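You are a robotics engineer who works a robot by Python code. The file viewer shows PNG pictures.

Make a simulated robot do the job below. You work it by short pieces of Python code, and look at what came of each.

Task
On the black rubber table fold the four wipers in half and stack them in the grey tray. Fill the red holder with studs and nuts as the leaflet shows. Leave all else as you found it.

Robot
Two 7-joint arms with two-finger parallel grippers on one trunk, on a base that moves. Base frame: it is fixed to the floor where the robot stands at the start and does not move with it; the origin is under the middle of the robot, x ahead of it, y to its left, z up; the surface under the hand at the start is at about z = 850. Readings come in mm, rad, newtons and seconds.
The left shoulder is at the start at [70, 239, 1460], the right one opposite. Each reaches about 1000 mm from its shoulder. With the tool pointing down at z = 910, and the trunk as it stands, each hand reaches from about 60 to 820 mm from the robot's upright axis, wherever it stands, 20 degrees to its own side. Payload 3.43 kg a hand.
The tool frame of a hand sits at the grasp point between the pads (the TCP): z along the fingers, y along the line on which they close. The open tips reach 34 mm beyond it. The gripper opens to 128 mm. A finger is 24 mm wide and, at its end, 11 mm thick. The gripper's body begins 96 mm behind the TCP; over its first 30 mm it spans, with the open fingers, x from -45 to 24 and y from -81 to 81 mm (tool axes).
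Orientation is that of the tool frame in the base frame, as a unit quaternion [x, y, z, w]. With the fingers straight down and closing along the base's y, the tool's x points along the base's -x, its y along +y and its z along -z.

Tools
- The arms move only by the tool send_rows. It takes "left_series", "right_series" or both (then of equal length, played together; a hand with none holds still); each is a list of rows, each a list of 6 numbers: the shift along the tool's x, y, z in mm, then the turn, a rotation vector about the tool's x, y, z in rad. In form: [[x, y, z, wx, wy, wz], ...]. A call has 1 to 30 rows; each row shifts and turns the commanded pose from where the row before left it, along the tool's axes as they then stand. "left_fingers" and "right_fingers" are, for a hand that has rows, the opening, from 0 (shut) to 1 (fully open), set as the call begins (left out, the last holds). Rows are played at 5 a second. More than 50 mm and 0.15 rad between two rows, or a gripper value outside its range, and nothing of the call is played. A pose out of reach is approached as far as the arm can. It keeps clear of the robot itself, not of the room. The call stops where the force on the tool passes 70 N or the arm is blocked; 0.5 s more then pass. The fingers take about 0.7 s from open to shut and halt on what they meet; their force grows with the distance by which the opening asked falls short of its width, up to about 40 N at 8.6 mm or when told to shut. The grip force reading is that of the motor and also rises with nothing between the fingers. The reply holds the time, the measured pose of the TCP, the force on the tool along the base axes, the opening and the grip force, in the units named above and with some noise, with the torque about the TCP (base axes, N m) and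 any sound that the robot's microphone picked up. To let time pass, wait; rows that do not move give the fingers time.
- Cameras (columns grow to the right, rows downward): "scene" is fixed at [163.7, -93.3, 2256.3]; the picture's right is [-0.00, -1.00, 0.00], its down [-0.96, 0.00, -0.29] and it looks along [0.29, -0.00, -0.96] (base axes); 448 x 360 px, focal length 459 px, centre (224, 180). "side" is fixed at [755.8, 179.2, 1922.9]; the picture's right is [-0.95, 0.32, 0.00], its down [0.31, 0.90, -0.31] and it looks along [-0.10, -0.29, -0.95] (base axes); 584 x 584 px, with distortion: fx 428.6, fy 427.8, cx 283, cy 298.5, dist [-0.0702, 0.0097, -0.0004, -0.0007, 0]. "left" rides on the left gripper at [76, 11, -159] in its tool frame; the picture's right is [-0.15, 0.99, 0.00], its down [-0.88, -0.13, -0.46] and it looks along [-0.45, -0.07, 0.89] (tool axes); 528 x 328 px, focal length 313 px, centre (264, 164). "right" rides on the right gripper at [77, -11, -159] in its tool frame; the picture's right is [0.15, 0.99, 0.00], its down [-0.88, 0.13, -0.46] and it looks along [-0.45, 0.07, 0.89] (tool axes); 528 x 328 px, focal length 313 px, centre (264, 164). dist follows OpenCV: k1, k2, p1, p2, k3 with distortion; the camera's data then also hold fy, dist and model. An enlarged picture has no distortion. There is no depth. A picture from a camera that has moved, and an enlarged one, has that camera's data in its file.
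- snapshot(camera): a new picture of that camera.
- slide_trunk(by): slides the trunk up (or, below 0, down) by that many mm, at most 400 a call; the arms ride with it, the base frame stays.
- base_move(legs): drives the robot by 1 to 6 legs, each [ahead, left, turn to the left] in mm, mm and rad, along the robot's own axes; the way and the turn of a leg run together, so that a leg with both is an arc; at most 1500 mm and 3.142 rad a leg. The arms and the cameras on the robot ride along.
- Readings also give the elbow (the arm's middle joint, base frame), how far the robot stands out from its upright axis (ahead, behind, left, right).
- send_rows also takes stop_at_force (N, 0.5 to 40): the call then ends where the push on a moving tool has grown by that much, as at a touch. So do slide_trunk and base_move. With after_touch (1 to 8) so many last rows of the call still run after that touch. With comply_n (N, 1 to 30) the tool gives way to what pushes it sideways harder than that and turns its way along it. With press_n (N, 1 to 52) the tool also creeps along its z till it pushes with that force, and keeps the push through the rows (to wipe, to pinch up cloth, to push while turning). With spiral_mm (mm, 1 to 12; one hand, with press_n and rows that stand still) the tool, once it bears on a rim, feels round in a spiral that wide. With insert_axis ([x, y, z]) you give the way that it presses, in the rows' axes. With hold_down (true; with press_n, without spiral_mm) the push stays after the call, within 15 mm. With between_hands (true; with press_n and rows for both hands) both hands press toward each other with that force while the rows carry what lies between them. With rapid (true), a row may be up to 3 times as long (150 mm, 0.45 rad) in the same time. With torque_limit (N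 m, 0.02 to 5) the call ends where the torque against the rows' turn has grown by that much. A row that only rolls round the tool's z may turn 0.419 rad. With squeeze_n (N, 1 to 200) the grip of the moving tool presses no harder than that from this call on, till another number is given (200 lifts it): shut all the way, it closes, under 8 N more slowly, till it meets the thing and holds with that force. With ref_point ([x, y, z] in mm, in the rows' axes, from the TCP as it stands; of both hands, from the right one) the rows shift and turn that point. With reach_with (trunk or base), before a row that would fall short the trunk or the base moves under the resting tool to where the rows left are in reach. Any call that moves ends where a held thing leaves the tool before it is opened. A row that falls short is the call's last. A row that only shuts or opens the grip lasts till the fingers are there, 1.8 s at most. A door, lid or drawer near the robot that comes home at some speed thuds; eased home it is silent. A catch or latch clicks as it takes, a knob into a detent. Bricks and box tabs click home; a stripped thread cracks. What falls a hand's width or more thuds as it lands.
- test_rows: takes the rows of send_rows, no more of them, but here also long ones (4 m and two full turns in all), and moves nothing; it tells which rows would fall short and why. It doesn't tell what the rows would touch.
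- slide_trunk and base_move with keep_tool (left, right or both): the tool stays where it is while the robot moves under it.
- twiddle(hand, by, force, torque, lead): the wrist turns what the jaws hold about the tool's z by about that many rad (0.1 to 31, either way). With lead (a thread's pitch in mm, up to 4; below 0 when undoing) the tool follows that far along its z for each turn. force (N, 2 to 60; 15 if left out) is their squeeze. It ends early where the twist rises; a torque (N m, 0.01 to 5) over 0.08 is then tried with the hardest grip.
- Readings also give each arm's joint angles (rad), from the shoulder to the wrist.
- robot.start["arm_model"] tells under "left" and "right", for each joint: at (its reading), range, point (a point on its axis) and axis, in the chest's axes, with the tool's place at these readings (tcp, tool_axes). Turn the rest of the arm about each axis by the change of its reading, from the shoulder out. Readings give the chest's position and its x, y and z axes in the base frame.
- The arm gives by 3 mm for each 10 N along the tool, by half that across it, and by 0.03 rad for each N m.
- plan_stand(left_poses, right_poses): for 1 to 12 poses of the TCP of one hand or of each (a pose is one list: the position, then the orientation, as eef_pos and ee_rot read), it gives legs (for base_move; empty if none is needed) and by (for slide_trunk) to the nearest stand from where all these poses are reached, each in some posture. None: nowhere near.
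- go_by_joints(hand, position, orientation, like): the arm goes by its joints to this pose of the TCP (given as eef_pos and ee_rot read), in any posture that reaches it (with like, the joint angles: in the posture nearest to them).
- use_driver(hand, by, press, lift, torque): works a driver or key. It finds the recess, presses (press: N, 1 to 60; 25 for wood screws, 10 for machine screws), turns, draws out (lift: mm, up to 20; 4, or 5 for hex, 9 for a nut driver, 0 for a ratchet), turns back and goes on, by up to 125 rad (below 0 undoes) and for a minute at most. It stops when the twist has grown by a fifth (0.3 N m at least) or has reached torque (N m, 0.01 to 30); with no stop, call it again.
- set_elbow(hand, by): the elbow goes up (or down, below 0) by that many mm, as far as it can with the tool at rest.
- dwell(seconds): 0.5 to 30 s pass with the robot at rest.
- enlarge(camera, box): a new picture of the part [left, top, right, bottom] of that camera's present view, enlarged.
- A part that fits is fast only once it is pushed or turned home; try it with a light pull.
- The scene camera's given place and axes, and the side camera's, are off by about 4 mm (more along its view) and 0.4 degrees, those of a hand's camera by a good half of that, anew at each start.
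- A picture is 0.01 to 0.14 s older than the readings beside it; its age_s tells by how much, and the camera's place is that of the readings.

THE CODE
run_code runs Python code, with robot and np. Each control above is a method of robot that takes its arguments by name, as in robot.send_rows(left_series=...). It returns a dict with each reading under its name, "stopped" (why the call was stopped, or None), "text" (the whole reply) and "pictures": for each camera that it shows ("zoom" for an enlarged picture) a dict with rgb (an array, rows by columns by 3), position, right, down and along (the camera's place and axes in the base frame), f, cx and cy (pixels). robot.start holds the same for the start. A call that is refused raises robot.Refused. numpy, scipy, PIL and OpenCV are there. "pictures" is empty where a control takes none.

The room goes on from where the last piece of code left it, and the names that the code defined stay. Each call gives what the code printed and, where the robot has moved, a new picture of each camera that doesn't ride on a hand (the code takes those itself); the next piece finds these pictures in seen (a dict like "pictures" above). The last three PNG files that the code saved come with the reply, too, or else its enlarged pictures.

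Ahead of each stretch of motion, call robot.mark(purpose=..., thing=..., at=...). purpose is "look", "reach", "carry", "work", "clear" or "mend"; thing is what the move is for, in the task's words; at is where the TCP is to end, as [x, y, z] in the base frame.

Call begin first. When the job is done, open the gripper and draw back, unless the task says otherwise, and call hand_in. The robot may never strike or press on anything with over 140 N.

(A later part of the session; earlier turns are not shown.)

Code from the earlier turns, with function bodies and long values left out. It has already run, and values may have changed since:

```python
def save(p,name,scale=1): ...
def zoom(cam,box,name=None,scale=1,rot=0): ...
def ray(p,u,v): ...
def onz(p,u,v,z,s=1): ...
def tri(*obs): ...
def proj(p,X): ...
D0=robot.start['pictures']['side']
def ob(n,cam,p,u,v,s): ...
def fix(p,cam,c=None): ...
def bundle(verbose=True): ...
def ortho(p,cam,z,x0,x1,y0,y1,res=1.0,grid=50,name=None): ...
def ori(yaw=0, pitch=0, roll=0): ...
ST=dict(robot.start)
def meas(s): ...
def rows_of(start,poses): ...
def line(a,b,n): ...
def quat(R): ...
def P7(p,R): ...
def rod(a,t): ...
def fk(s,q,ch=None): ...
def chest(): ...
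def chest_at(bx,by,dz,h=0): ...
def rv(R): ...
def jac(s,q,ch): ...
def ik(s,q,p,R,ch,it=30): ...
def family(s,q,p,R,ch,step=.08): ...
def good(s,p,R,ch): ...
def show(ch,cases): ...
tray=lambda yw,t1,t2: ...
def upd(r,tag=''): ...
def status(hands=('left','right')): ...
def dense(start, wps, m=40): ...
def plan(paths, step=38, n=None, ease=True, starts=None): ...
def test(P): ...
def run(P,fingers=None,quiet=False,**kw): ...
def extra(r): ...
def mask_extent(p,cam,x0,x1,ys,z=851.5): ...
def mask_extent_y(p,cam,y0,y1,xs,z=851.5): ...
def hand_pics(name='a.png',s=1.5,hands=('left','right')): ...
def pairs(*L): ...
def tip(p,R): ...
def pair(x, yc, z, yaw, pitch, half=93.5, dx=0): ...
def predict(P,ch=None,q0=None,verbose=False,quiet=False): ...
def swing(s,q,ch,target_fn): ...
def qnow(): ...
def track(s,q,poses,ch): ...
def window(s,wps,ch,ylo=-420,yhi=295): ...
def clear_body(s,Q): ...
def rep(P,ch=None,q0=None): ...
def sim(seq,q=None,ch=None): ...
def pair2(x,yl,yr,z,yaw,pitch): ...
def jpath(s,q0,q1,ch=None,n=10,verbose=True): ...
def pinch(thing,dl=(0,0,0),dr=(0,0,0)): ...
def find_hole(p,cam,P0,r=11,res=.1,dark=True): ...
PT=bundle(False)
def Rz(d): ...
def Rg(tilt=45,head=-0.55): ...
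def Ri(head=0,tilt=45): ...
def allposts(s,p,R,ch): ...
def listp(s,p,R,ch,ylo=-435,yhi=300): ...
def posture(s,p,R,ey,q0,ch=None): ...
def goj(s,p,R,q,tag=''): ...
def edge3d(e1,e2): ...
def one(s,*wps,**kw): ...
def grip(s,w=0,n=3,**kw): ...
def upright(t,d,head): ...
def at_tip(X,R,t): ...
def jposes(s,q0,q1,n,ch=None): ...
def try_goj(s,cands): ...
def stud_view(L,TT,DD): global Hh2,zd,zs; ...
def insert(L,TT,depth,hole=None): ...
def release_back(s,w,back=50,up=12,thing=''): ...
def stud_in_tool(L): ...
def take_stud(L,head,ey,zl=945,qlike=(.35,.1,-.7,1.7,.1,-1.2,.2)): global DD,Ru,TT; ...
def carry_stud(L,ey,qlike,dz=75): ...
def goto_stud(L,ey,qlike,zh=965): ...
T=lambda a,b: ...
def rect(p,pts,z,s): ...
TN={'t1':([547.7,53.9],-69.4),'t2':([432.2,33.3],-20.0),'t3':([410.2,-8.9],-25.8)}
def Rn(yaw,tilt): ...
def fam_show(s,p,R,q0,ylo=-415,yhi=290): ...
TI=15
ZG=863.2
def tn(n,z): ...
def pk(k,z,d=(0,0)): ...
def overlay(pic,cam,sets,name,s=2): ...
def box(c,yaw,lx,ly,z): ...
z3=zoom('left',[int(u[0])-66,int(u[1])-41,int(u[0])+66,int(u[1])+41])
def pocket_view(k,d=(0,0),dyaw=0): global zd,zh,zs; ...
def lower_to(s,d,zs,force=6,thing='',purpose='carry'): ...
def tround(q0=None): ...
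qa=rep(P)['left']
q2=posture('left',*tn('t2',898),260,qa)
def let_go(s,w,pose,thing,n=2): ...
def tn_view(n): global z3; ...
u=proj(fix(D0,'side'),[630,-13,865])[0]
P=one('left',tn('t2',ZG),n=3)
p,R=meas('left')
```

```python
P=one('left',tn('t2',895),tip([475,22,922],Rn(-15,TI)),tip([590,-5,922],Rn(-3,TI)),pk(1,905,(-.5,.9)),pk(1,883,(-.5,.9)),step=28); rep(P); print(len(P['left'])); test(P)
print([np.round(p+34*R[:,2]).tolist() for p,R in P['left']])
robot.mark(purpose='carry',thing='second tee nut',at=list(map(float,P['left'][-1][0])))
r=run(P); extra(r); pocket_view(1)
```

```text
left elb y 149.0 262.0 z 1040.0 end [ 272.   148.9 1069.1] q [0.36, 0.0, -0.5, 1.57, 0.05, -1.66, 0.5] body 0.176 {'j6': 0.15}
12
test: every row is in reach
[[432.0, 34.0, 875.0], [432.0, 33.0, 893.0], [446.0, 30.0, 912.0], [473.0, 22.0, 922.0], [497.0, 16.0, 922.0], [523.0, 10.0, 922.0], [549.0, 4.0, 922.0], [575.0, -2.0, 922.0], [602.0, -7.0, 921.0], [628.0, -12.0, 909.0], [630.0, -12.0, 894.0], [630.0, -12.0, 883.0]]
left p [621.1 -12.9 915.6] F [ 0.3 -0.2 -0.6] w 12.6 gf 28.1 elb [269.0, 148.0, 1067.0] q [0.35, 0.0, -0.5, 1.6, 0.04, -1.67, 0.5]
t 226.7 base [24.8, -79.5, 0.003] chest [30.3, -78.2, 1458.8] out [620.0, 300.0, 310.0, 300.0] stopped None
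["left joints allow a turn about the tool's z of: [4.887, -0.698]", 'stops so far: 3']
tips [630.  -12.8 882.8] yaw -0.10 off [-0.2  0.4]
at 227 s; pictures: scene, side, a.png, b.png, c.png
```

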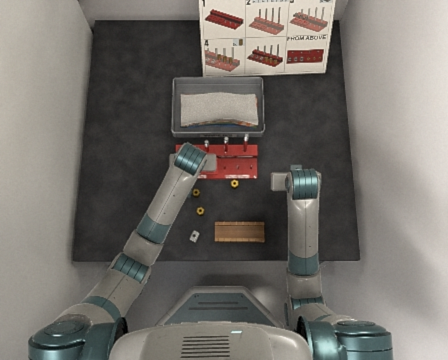

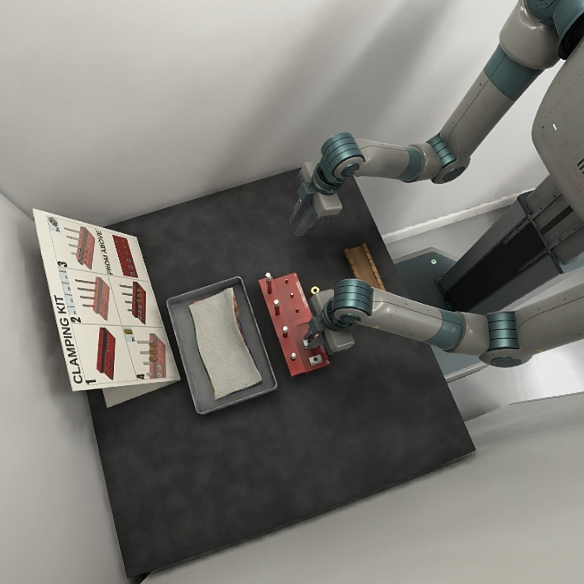

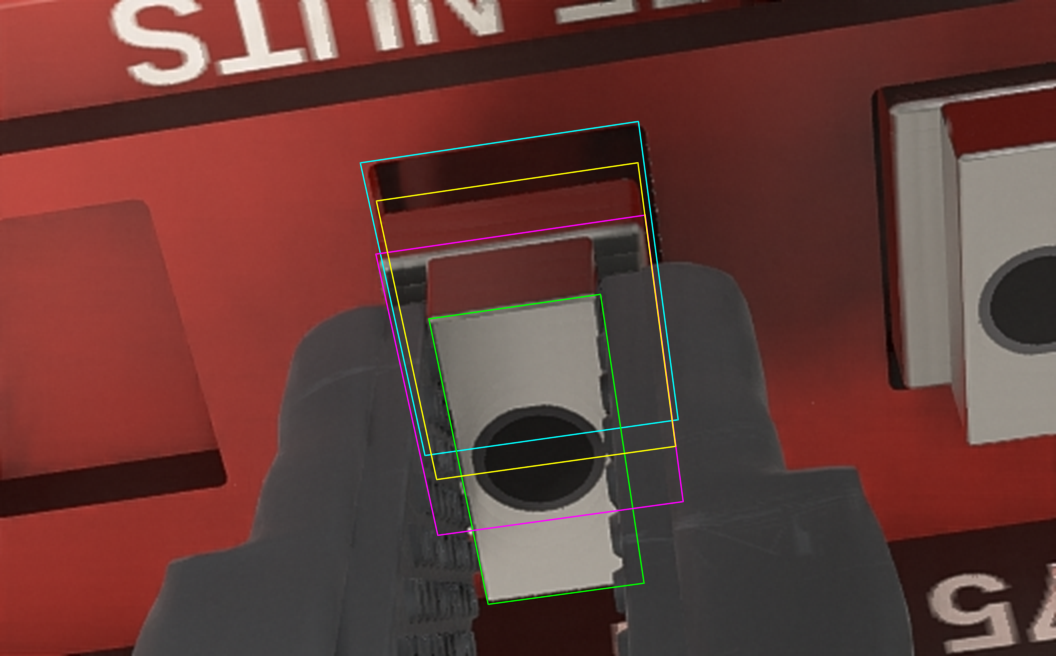

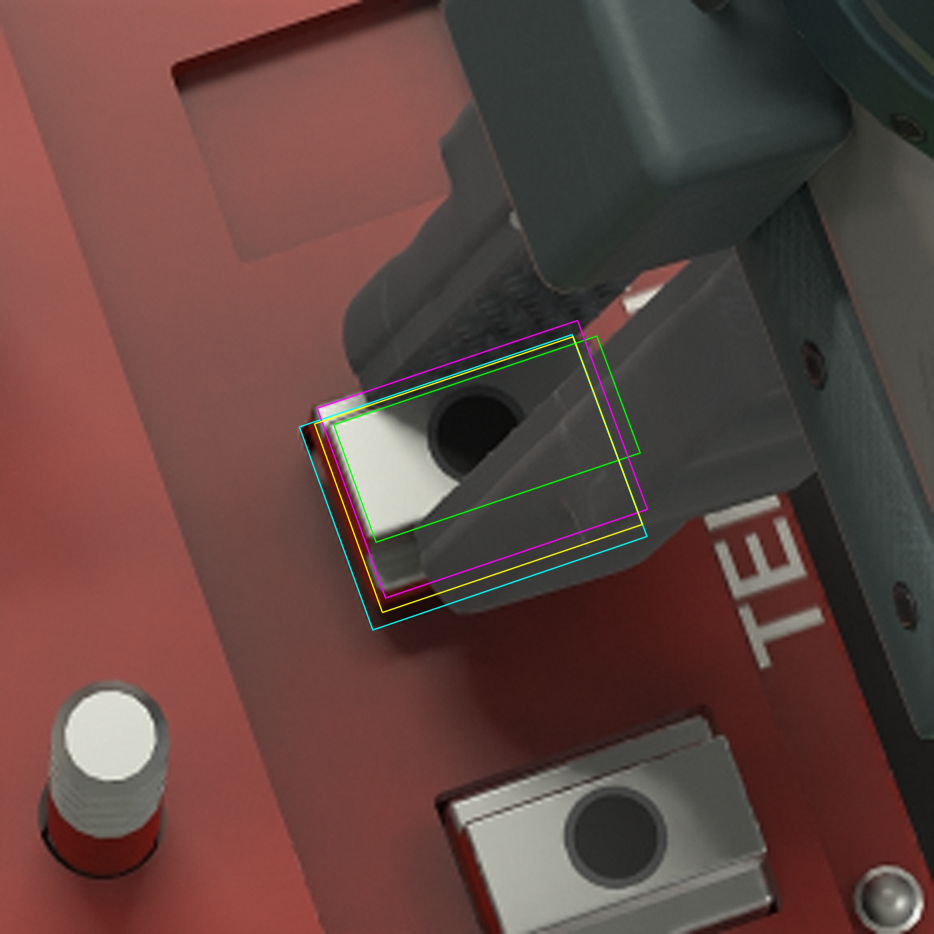

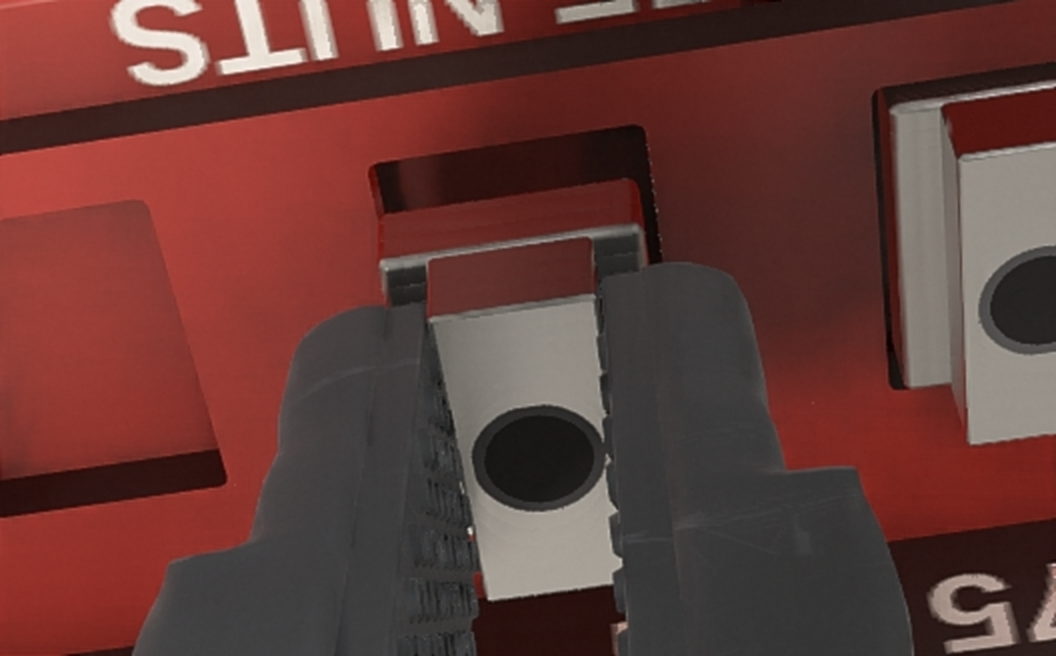

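```python
r=lower_to('left',(-0.1,0.45),[880,877.5,875,873,871.5,870.5,869.5],6,'second tee nut')
pocket_view(1)
```

```text
left p [620.9 -12.4 904.8] F [0.2 0.7 3.6] w 12.6 gf 27.3 elb [266.0, 148.0, 1066.0] q [0.34, 0.0, -0.5, 1.57, 0.04, -1.64, 0.5]
t 228.3 base [24.8, -79.5, 0.003] chest [29.6, -78.0, 1458.9] out [620.0, 300.0, 310.0, 300.0] stopped None
["left joints allow a turn about the tool's z of: [4.887, -0.698]", 'stops so far: 3']
tips [629.8 -12.3 872. ]
tips [629.8 -12.3 872. ] yaw -0.10 off [-0.4  0.9]
at 228 s; pictures: scene, side, a.png, b.png, c.png
```

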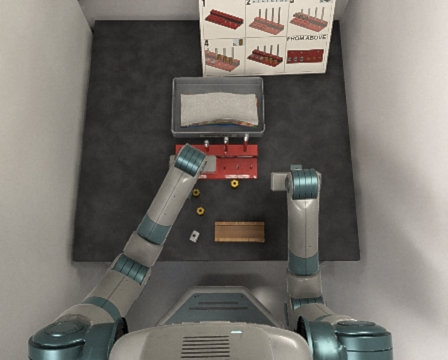

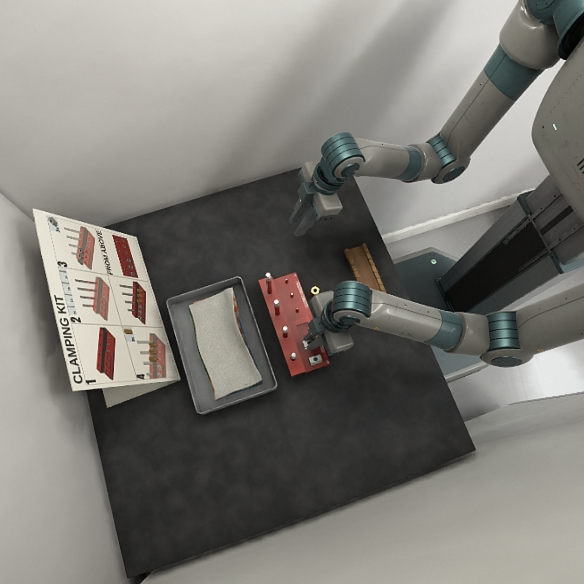

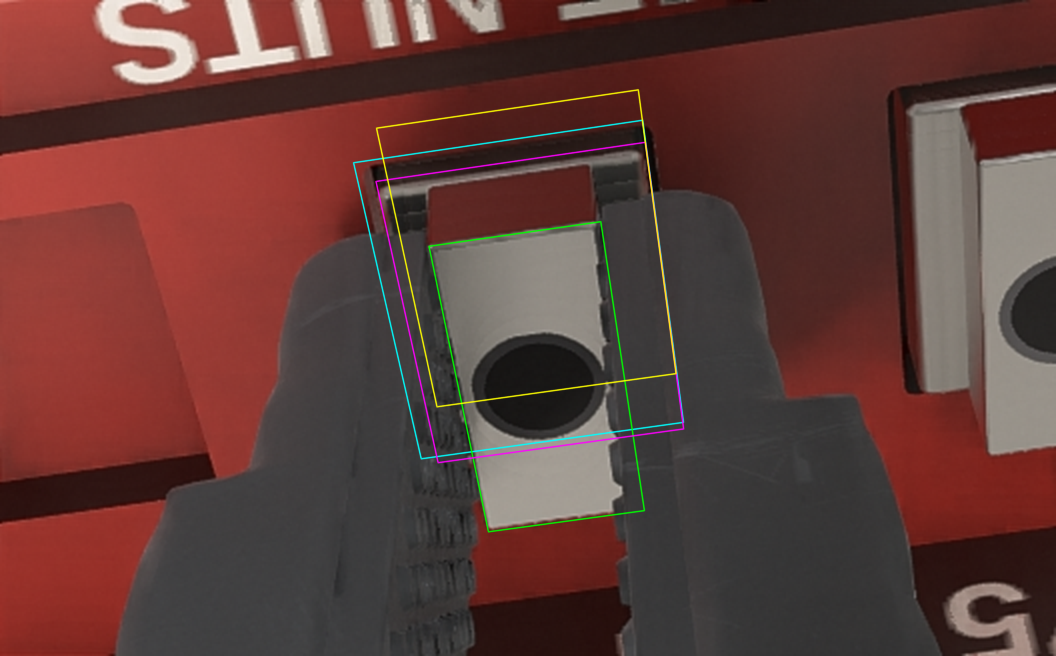

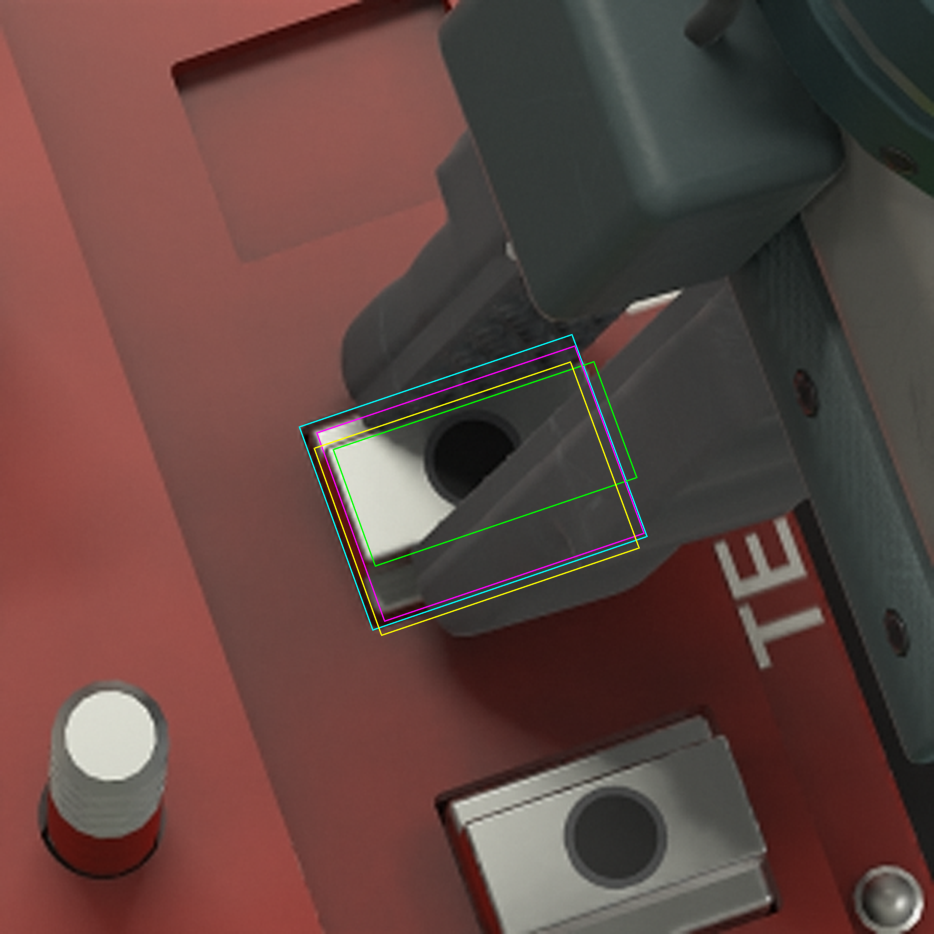

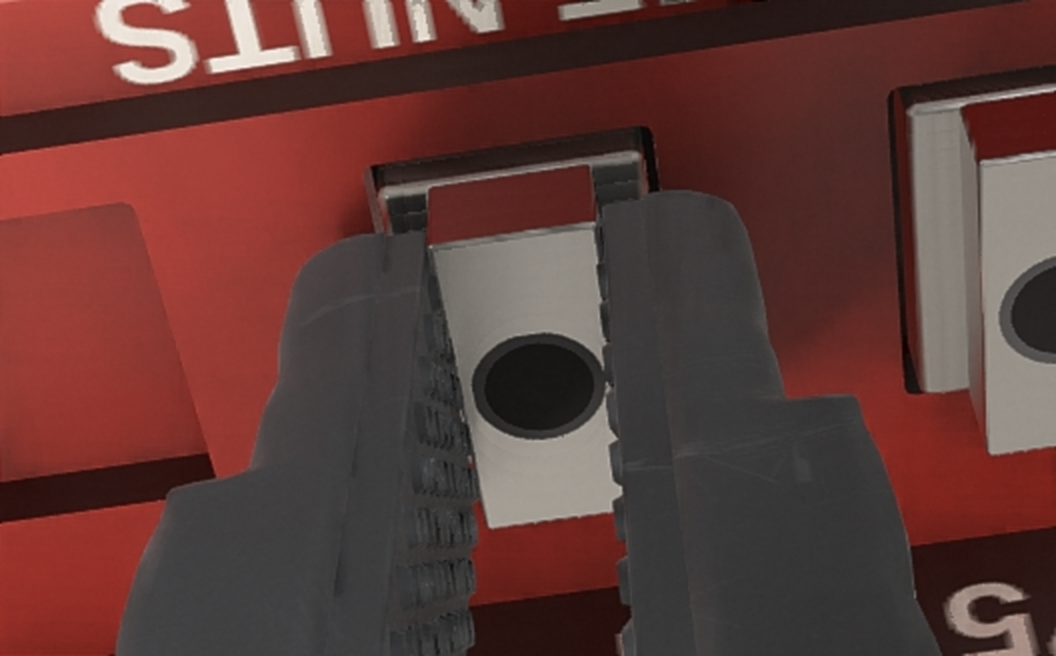

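```python
p,R=meas('left')
P=one('left',pk(1,903,(-.4,.9)),tip([590,-12,914],Rn(-4,TI)),tip([450,-10,914],Rn(-21,TI)),tn('t3',895),step=30)
P={'left':[(p+[0,0,.8],R)]*2+P['left']}; rep(P); test(P)
print([np.round(p+34*R[:,2]).tolist() for p,R in P['left']])
robot.mark(purpose='clear',thing='second tee nut',at=list(map(float,P['left'][3][0])))
P1={'left':P['left'][:4]}
robot.mark(purpose='reach',thing='third tee nut',at=list(map(float,P['left'][-1][0])))
r=run(P,fingers={'left':26}); extra(r)
tn_view('t3')
u=proj(fix(D0,'side'),[630,-13,865])[0]; zoom('side',[int(u[0])-35,int(u[1])-35,int(u[0])+35,int(u[1])+35],'c.png',1.4);
```

```text
left elb y 146.0 239.0 z 1037.0 end [ 117.6  239.4 1037.1] q [-0.0, 0.23, -0.68, 2.18, 0.11, -1.78, 0.3] body 0.169 {'j6': 0.17}
test: every row is in reach
[[630.0, -12.0, 873.0], [630.0, -12.0, 873.0], [630.0, -12.0, 884.0], [630.0, -12.0, 903.0], [607.0, -12.0, 912.0], [576.0, -12.0, 914.0], [548.0, -12.0, 914.0], [520.0, -11.0, 914.0], [491.0, -11.0, 914.0], [464.0, -10.0, 914.0], [438.0, -10.0, 911.0], [419.0, -9.0, 901.0], [410.0, -9.0, 895.0]]
left p [401.6  -5.1 926.2] F [0.8 0.3 0.3] w 25.5 gf 0.0 elb [114.0, 238.0, 1037.0] q [-0.01, 0.22, -0.68, 2.18, 0.1, -1.78, 0.3]
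t 232.6 base [24.8, -79.5, 0.003] chest [28.8, -77.7, 1458.8] out [560.0, 300.0, 390.0, 300.0] stopped None
["left joints allow a turn about the tool's z of: [5.061, -1.222]", 'stops so far: 3']
tips [409.5  -8.8 893.3]
at 233 s; pictures: scene, side, a.png, b.png, c.png
```

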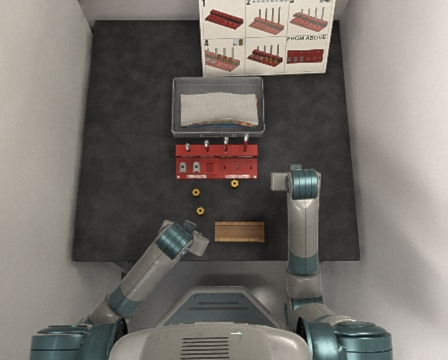

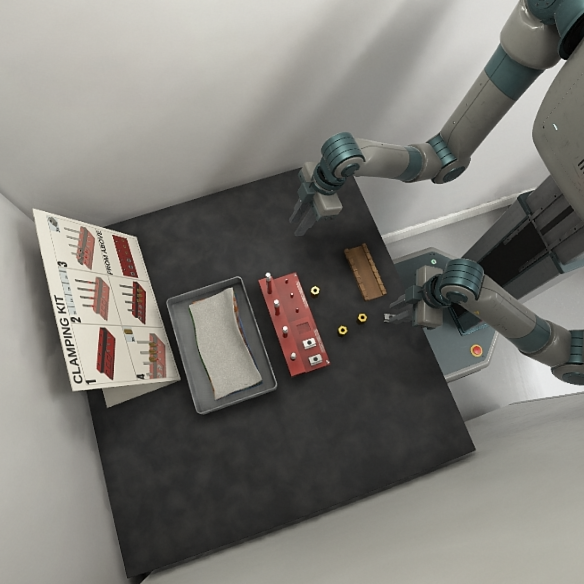

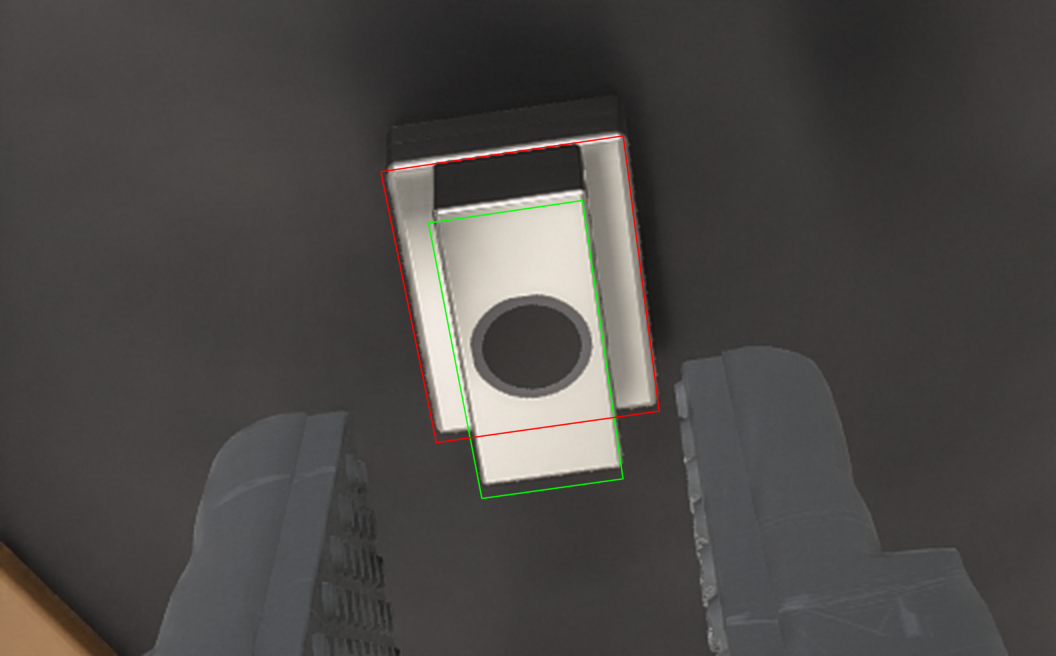

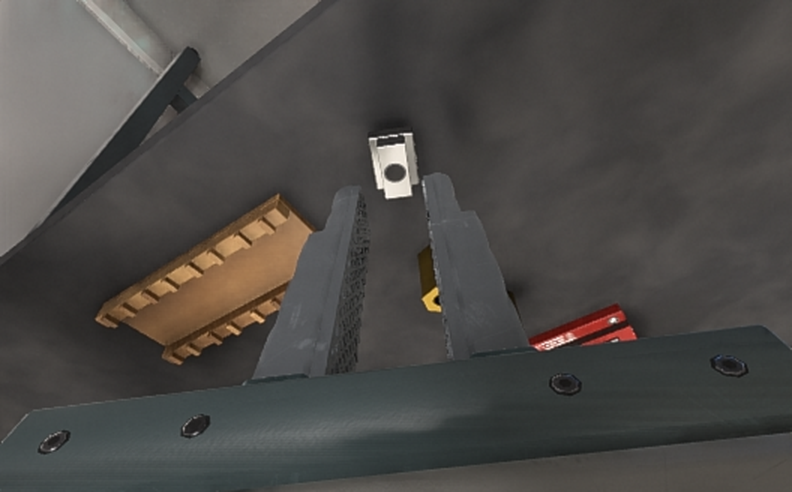

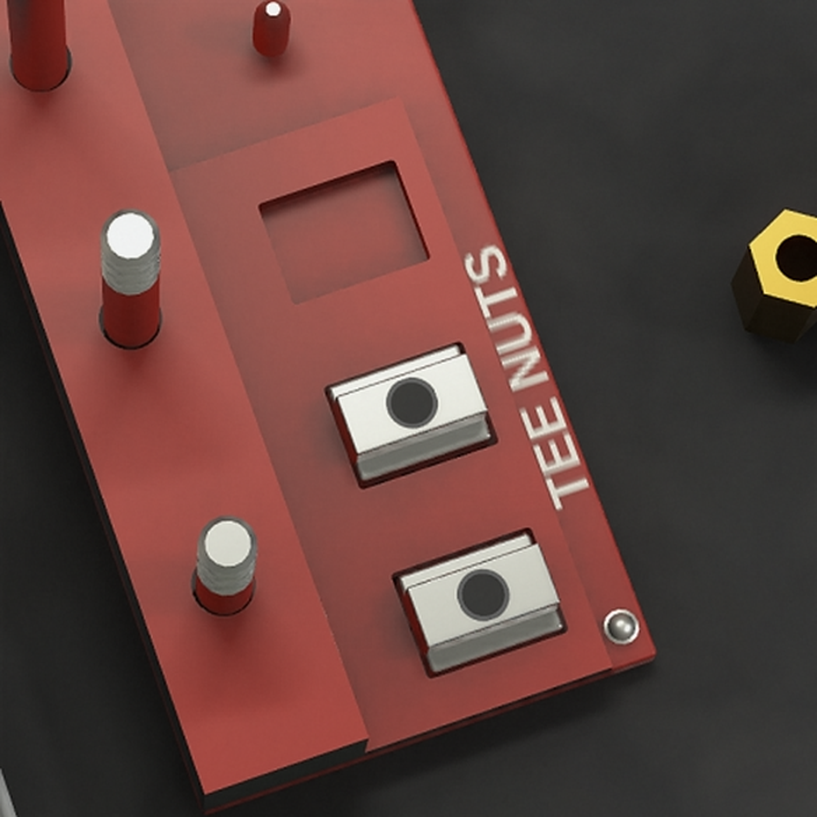

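```python
TN['t3']=([409.9,-8.6],-25.8)
P=one('left',tn('t3',ZG),n=3); rep(P)
robot.mark(purpose='reach',thing='third tee nut',at=list(map(float,P['left'][-1][0])))
r=run(P); r=grip('left',0,3,squeeze_n=30)
p,R=meas('left'); print('tips',p+34*R[:,2])
if 11.5<ST['left_gripper_width']<14:
    P=one('left',tn('t3',897),tip([450,-16,922],Rn(-21,TI)),tip([590,-48,922],Rn(-3,TI)),pk(2,905,(-.2,1.2)),pk(2,883,(-.2,1.2)),step=28); rep(P); print(len(P['left'])); test(P)
    print([np.round(p+34*R[:,2]).tolist() for p,R in P['left']])
```

```text
left elb y 239.0 242.0 z 1037.0 end [ 105.5  242.1 1037. ] q [-0.03, 0.23, -0.68, 2.1, 0.09, -1.68, 0.29] body 0.396 {'j6': 0.27}
left p [401.8  -4.9 895.7] F [0.9 0.  0.3] w 25.5 gf 0.1 elb [105.0, 243.0, 1037.0] q [-0.04, 0.24, -0.68, 2.11, 0.1, -1.68, 0.29]
t 233.7 base [24.8, -79.5, 0.003] chest [28.9, -77.5, 1458.8] out [560.0, 300.0, 400.0, 300.0] stopped None
left p [402.5  -5.  895.9] F [0.6 0.  0.1] w 12.6 gf 28.2 elb [106.0, 243.0, 1037.0] q [-0.03, 0.24, -0.68, 2.11, 0.1, -1.68, 0.29]
t 234.9 base [24.8, -79.5, 0.003] chest [28.9, -77.7, 1458.7] out [560.0, 300.0, 400.0, 300.0] stopped None
["left joints allow a turn about the tool's z of: [5.061, -1.222]", 'stops so far: 3']
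tips [410.2  -9.  863. ]
left elb y 114.0 241.0 z 1036.0 end [ 275.6  114.  1073.7] q [0.38, -0.08, -0.52, 1.51, -0.01, -1.65, 0.52] body 0.100 {'j6': 0.14}
13
test: every row is in reach
[[410.0, -9.0, 874.0], [410.0, -9.0, 893.0], [421.0, -11.0, 912.0], [449.0, -16.0, 922.0], [473.0, -21.0, 922.0], [498.0, -27.0, 922.0], [525.0, -33.0, 922.0], [551.0, -40.0, 922.0], [576.0, -45.0, 922.0], [602.0, -50.0, 920.0], [628.0, -55.0, 909.0], [630.0, -55.0, 894.0], [630.0, -55.0, 883.0]]
at 235 s; pictures: scene, side
```

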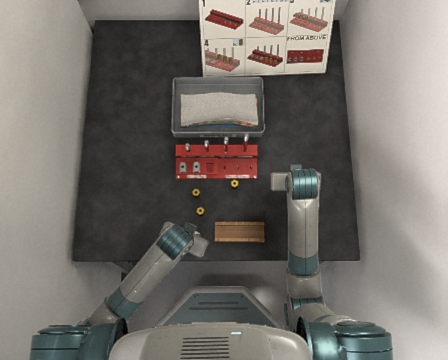

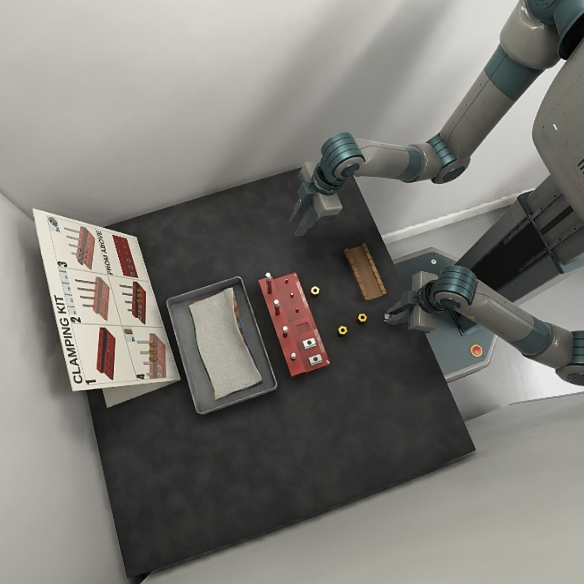

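```python
robot.mark(purpose='carry',thing='third tee nut',at=list(map(float,P['left'][-1][0])))
r=run(P); extra(r); pocket_view(2)
```

```text
left p [620.6 -55.1 916.6] F [ 0.7 -0.1 -0.2] w 12.6 gf 28.4 elb [273.0, 116.0, 1070.0] q [0.36, -0.07, -0.53, 1.54, -0.01, -1.66, 0.53]
t 238.2 base [24.8, -79.5, 0.003] chest [30.3, -78.4, 1458.3] out [620.0, 300.0, 300.0, 300.0] stopped None
["left joints allow a turn about the tool's z of: [4.887, -0.349]", 'stops so far: 3']
tips [629.5 -55.1 883.8] yaw 0.11 off [-0.6  1.2]
at 238 s; pictures: scene, side, a.png, b.png, c.png
```

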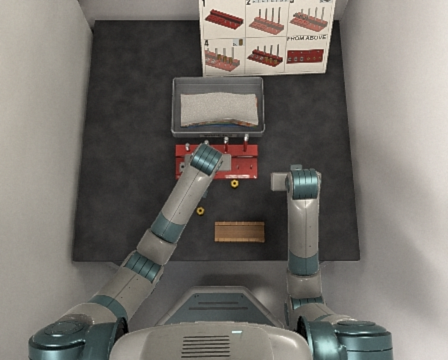

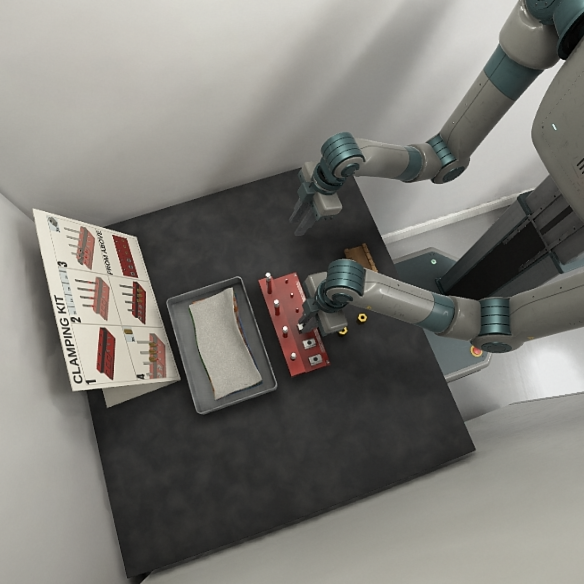

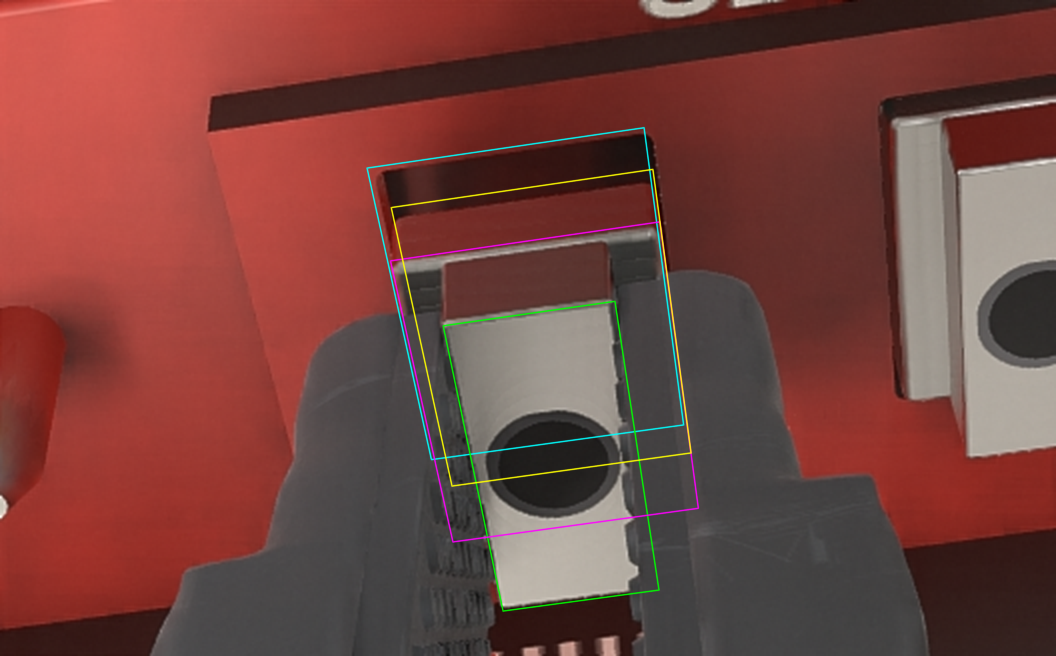

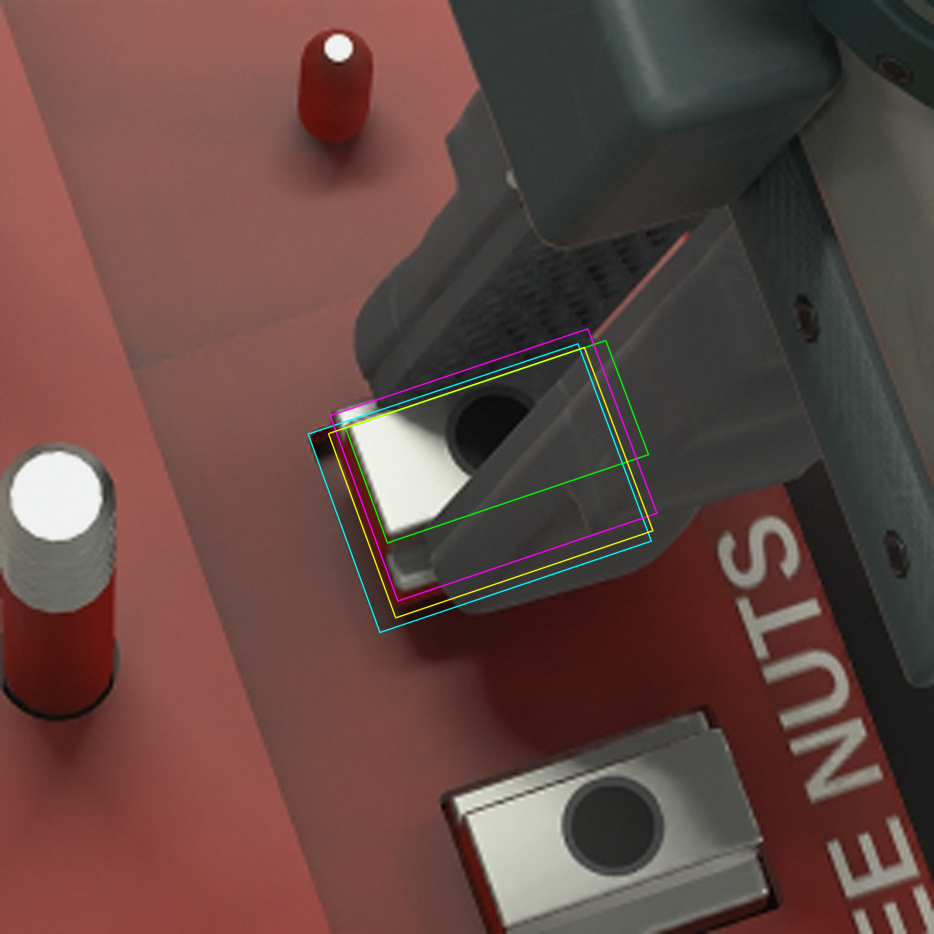

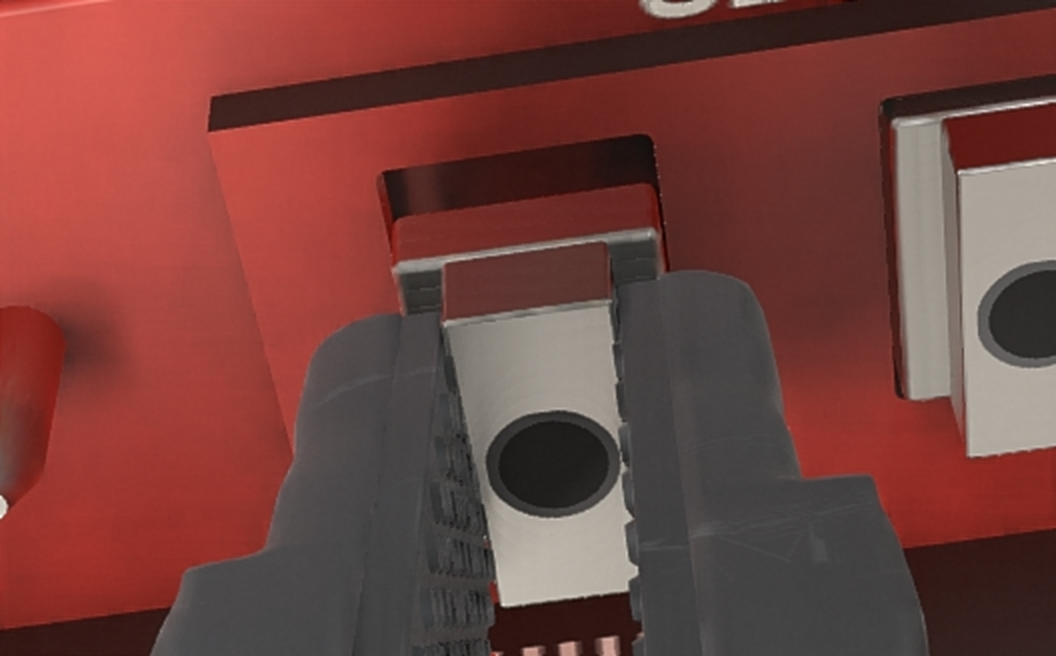

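```python
r=lower_to('left',(0.6,-0.1),[880.5,877.5,875,872.5,871,870,868.8],6,'third tee nut')
pocket_view(2)
```

```text
left p [621.7 -55.1 903.9] F [0.1 1.1 3.8] w 12.6 gf 28.4 elb [271.0, 116.0, 1070.0] q [0.36, -0.07, -0.53, 1.51, -0.02, -1.62, 0.53]
t 239.9 base [24.8, -79.5, 0.003] chest [29.6, -78.2, 1458.4] out [620.0, 300.0, 300.0, 300.0] stopped None
["left joints allow a turn about the tool's z of: [4.887, -0.349]", 'stops so far: 3']
tips [630.7 -55.1 871.1]
tips [630.7 -55.1 871.1] yaw 0.11 off [0.6 1.2]
at 240 s; pictures: scene, side, a.png, b.png, c.png
```

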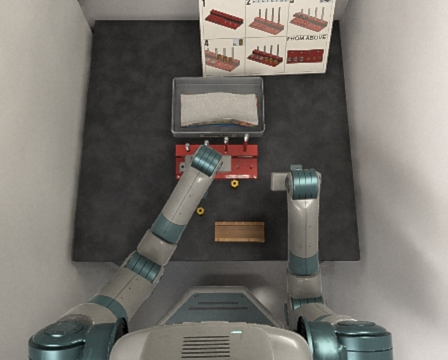

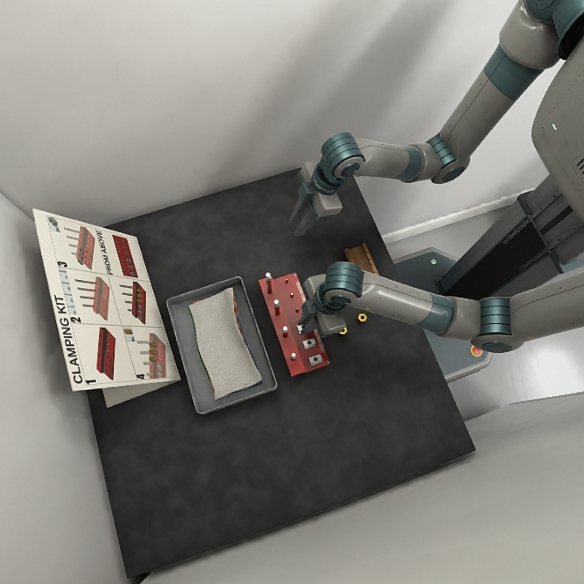

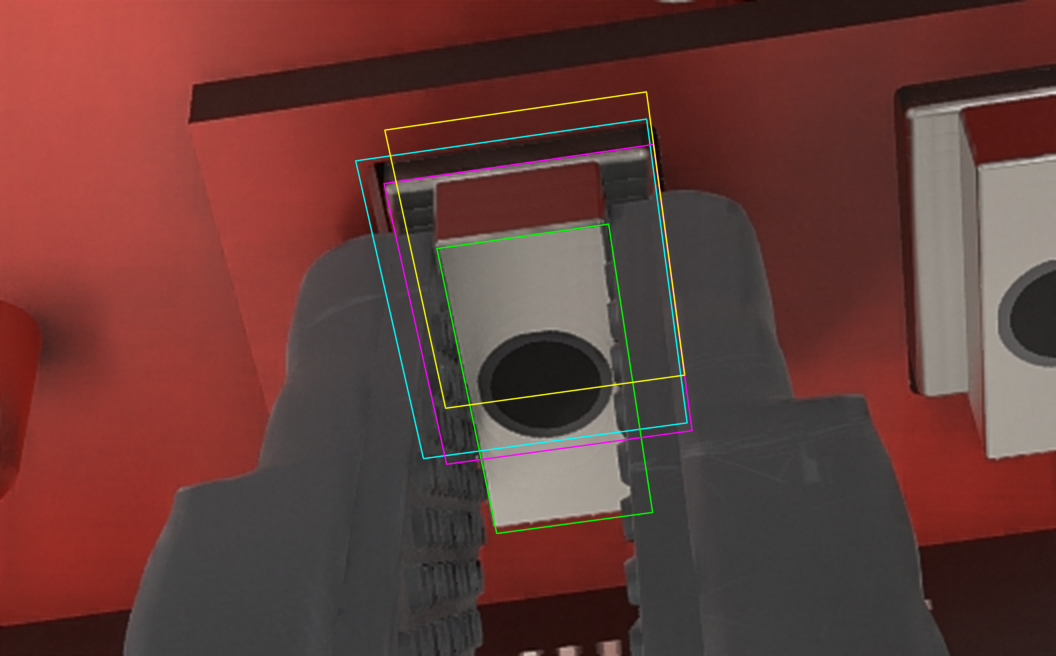

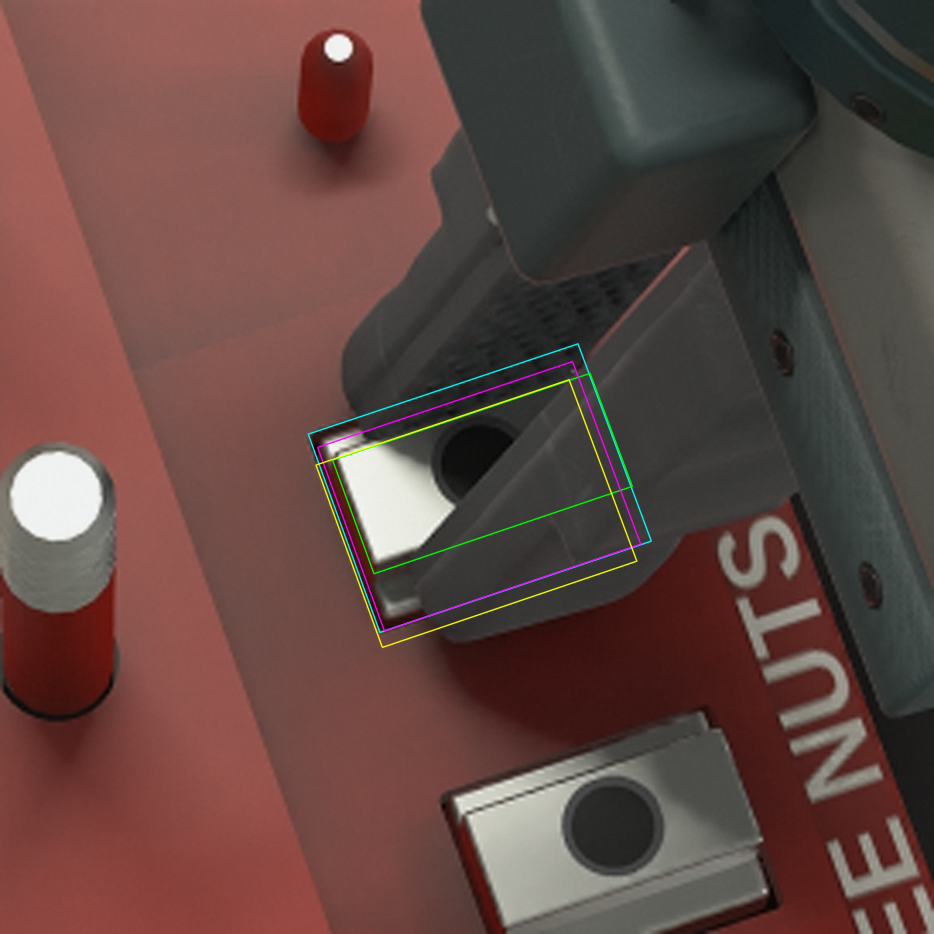

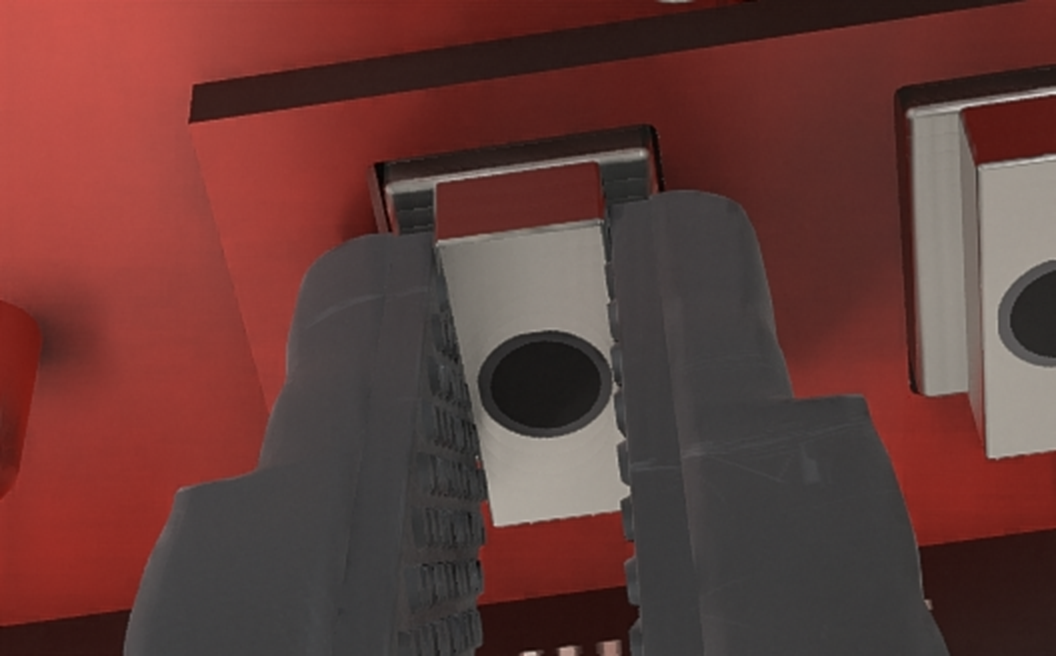

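```python
LN={'a':([572,-135],0.),'b':([542.8,-14.2],30.),'c':([484.1,-28.4],-11.5)}
PG=[np.array(PT['peg%d'%i][:2]) for i in (3,2,1)]
ZL=871
def ln(n,z,yaw=None): return tip([*LN[n][0],z],Rn(LN[n][1] if yaw is None else yaw,TI))
def pg(k,z,d=(0,0),yaw=0): return tip([*(PG[k]+d),z],Rn(yaw,TI))
def lround(yc=-11.5):
    return [('to a',{'right':[ln('a',915)]}),('down',{'right':[ln('a',ZL)]}),('carry a',{'right':[ln('a',922),pg(0,922),pg(0,879)]}),
     ('to b',{'right':[pg(0,918),ln('b',918),ln('b',ZL)]}),('carry b',{'right':[ln('b',928),pg(1,928),pg(1,879)]}),
     ('to c',{'right':[pg(1,918),ln('c',918,yc),ln('c',ZL,yc)]}),('carry c',{'right':[ln('c',928,yc),pg(2,928),pg(2,879)]}),
     ('away',{'right':[pg(2,918),tip([520,-280,960],Rn(0,15))]})]
sim([('left away',{'left':[pk(2,905,(.6,1.2)),tip([590,-20,935],Rn(0,15)),tip([490,200,960],Rn(0,15))]})])
print('--- as is'); sim(lround())
print('--- 48.5'); sim(lround(48.5))
for ey in(-330,-360):
    qa=posture('right',*ln('a',915),ey,qnow()['right']); print('--- ey',ey,np.round(qa,2).tolist())
    sim(lround()[1:],q={'left':qnow()['left'],'right':qa})
```

```text
left away
left elb y 113.0 302.0 z 1045.0 end [ 143.5  301.7 1055.3] q [0.05, 0.34, -0.16, 2.22, 0.31, -1.93, 0.35] body 0.101 {'j4': 0.29, 'j6': 0.04}
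--- as is
to a
right elb y -301.0 -213.0 z 1037.0 end [ 196.1 -212.5 1054.4] q [0.17, -0.22, -0.27, 1.81, -0.25, -1.78, 0.21] body -0.053 {'j2': 0.18, 'j6': 0.19}
down
right elb y -219.0 -214.0 z 1050.0 end [ 184.7 -219.  1050.1] q [0.14, -0.21, -0.26, 1.72, -0.23, -1.66, 0.23] body -0.049 {'j2': 0.18, 'j6': 0.26}
carry a
right elb y -247.0 -212.0 z 1051.0 end [ 236.3 -246.7 1059.2] q [0.26, -0.15, -0.16, 1.62, -0.15, -1.65, 0.16] body -0.054 {'j2': 0.18, 'j6': 0.21}
to b
right elb y -246.0 -194.0 z 1055.0 end [ 191.4 -204.4 1055.4] q [0.16, -0.23, -0.48, 1.64, -0.12, -1.63, -0.04] body -0.084 {'j2': 0.15, 'j6': 0.24}
carry b
right elb y -221.0 -192.0 z 1057.0 end [ 238.6 -221.3 1065.2] q [0.27, -0.21, -0.21, 1.58, -0.2, -1.63, 0.2] body -0.089 {'j2': 0.14, 'j6': 0.22}
to c
right elb y -220.0 -134.0 z 1064.0 end [ 110.  -143.8 1065.6] q [-0.04, -0.38, -0.45, 1.74, -0.51, -1.63, 0.54] body -0.236 {'j2': -0.0, 'j6': 0.24}
carry c
right elb y -195.0 -131.0 z 1067.0 end [ 241.  -194.7 1073.5] q [0.29, -0.27, -0.24, 1.52, -0.26, -1.61, 0.25] body -0.241 {'j2': -0.01, 'j6': 0.22}
away
right elb y -288.0 -190.0 z 1036.0 end [ 166.8 -287.7 1036.3] q [0.09, -0.06, -0.05, 2.15, -0.08, -1.98, 0.02] body -0.110 {'j2': 0.12, 'j6': 0.02}
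--- 48.5
to a
right elb y -301.0 -213.0 z 1037.0 end [ 196.1 -212.5 1054.4] q [0.17, -0.22, -0.27, 1.81, -0.25, -1.78, 0.21] body -0.053 {'j2': 0.18, 'j6': 0.19}
down
right elb y -219.0 -214.0 z 1050.0 end [ 184.7 -219.  1050.1] q [0.14, -0.21, -0.26, 1.72, -0.23, -1.66, 0.23] body -0.049 {'j2': 0.18, 'j6': 0.26}
carry a
right elb y -247.0 -212.0 z 1051.0 end [ 236.3 -246.7 1059.2] q [0.26, -0.15, -0.16, 1.62, -0.15, -1.65, 0.16] body -0.054 {'j2': 0.18, 'j6': 0.21}
to b
right elb y -246.0 -194.0 z 1055.0 end [ 191.4 -204.4 1055.4] q [0.16, -0.23, -0.48, 1.64, -0.12, -1.63, -0.04] body -0.084 {'j2': 0.15, 'j6': 0.24}
carry b
right elb y -221.0 -192.0 z 1057.0 end [ 238.6 -221.3 1065.2] q [0.27, -0.21, -0.21, 1.58, -0.2, -1.63, 0.2] body -0.089 {'j2': 0.14, 'j6': 0.22}
to c
right elb y -249.0 -217.0 z 1039.0 end [ 159.1 -249.3 1039.4] q [0.09, -0.12, -0.55, 1.81, 0.02, -1.69, -0.29] body -0.046 {'j2': 0.19, 'j6': 0.18}
carry c
right elb y -247.0 -189.0 z 1040.0 end [ 241.2 -195.6 1073.3] q [0.29, -0.27, -0.24, 1.52, -0.25, -1.61, 0.25] body -0.111 {'j2': 0.12, 'j6': 0.15}
away
right elb y -289.0 -190.0 z 1036.0 end [ 166.9 -288.9 1036.2] q [0.09, -0.06, -0.06, 2.15, -0.08, -1.98, 0.02] body -0.108 {'j2': 0.12, 'j6': 0.02}
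--- ey -330 [0.31, 0.08, -0.61, 1.81, 0.09, -1.81, 0.63]
down
right elb y -333.0 -331.0 z 1054.0 end [ 238.6 -332.5 1054.3] q [0.28, 0.08, -0.62, 1.72, 0.08, -1.69, 0.63] body 0.249 {'j6': 0.23}
carry a
right elb y -358.0 -330.0 z 1056.0 end [ 274.6 -357.3 1070.8] q [0.37, 0.14, -0.53, 1.62, 0.17, -1.64, 0.54] body 0.246 {'j6': 0.19}
to b
right elb y -360.0 -293.0 z 1064.0 end [ 263.2 -298.  1064. ] q [0.35, 0.01, -0.82, 1.64, 0.19, -1.62, 0.34] body 0.179 {'j6': 0.25}
carry b
right elb y -329.0 -291.0 z 1065.0 end [ 282.  -327.  1072.3] q [0.38, 0.07, -0.57, 1.58, 0.12, -1.65, 0.57] body 0.177 {'j6': 0.22}
to c
right elb y -327.0 -240.0 z 1045.0 end [ 186.1 -247.4 1044.7] q [0.16, -0.11, -0.77, 1.74, -0.18, -1.78, 0.93] body 0.045 {'j2': 0.28, 'j6': 0.1}
carry c
right elb y -296.0 -238.0 z 1046.0 end [ 288.7 -295.9 1076. ] q [0.4, -0.0, -0.6, 1.52, 0.08, -1.64, 0.61] body 0.041 {'j2': 0.27, 'j6': 0.07}
away
right elb y -437.0 -295.0 z 1059.0 end [ 197.8 -436.8 1059.6] q [0.18, 0.31, -0.39, 2.15, 0.27, -1.94, 0.53] body 0.186 {'j6': 0.07}
--- ey -360 [0.37, 0.15, -0.71, 1.81, 0.19, -1.79, 0.75]
down
right elb y -361.0 -360.0 z 1064.0 end [ 259.2 -360.6 1064.4] q [0.34, 0.16, -0.73, 1.72, 0.17, -1.67, 0.75] body 0.325 {'j6': 0.24}
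carry a
right elb y -387.0 -359.0 z 1066.0 end [ 290.5 -385.4 1082.7] q [0.42, 0.21, -0.64, 1.62, 0.26, -1.62, 0.65] body 0.326 {'j6': 0.21}
to b
right elb y -389.0 -316.0 z 1074.0 end [ 286.4 -319.1 1074.3] q [0.41, 0.07, -0.93, 1.64, 0.27, -1.6, 0.44] body 0.257 {'j6': 0.27}
carry b
right elb y -357.0 -314.0 z 1076.0 end [ 298.7 -353.6 1082.5] q [0.44, 0.14, -0.68, 1.58, 0.22, -1.63, 0.68] body 0.256 {'j6': 0.25}
to c
right elb y -354.0 -265.0 z 1048.0 end [ 212.8 -272.1 1048.1] q [0.23, -0.04, -0.87, 1.74, -0.08, -1.79, 1.05] body 0.110 {'j6': 0.09}
carry c
right elb y -321.0 -264.0 z 1049.0 end [ 306.4 -321.2 1084.9] q [0.46, 0.06, -0.71, 1.52, 0.17, -1.63, 0.71] body 0.107 {'j6': 0.06}
away
right elb y -476.0 -321.0 z 1076.0 end [ 214.3 -476.1 1078.4] q [0.23, 0.42, -0.5, 2.15, 0.37, -1.89, 0.67] body 0.268 {'j6': 0.11}
at 240 s; pictures: none, as the robot has not moved
```

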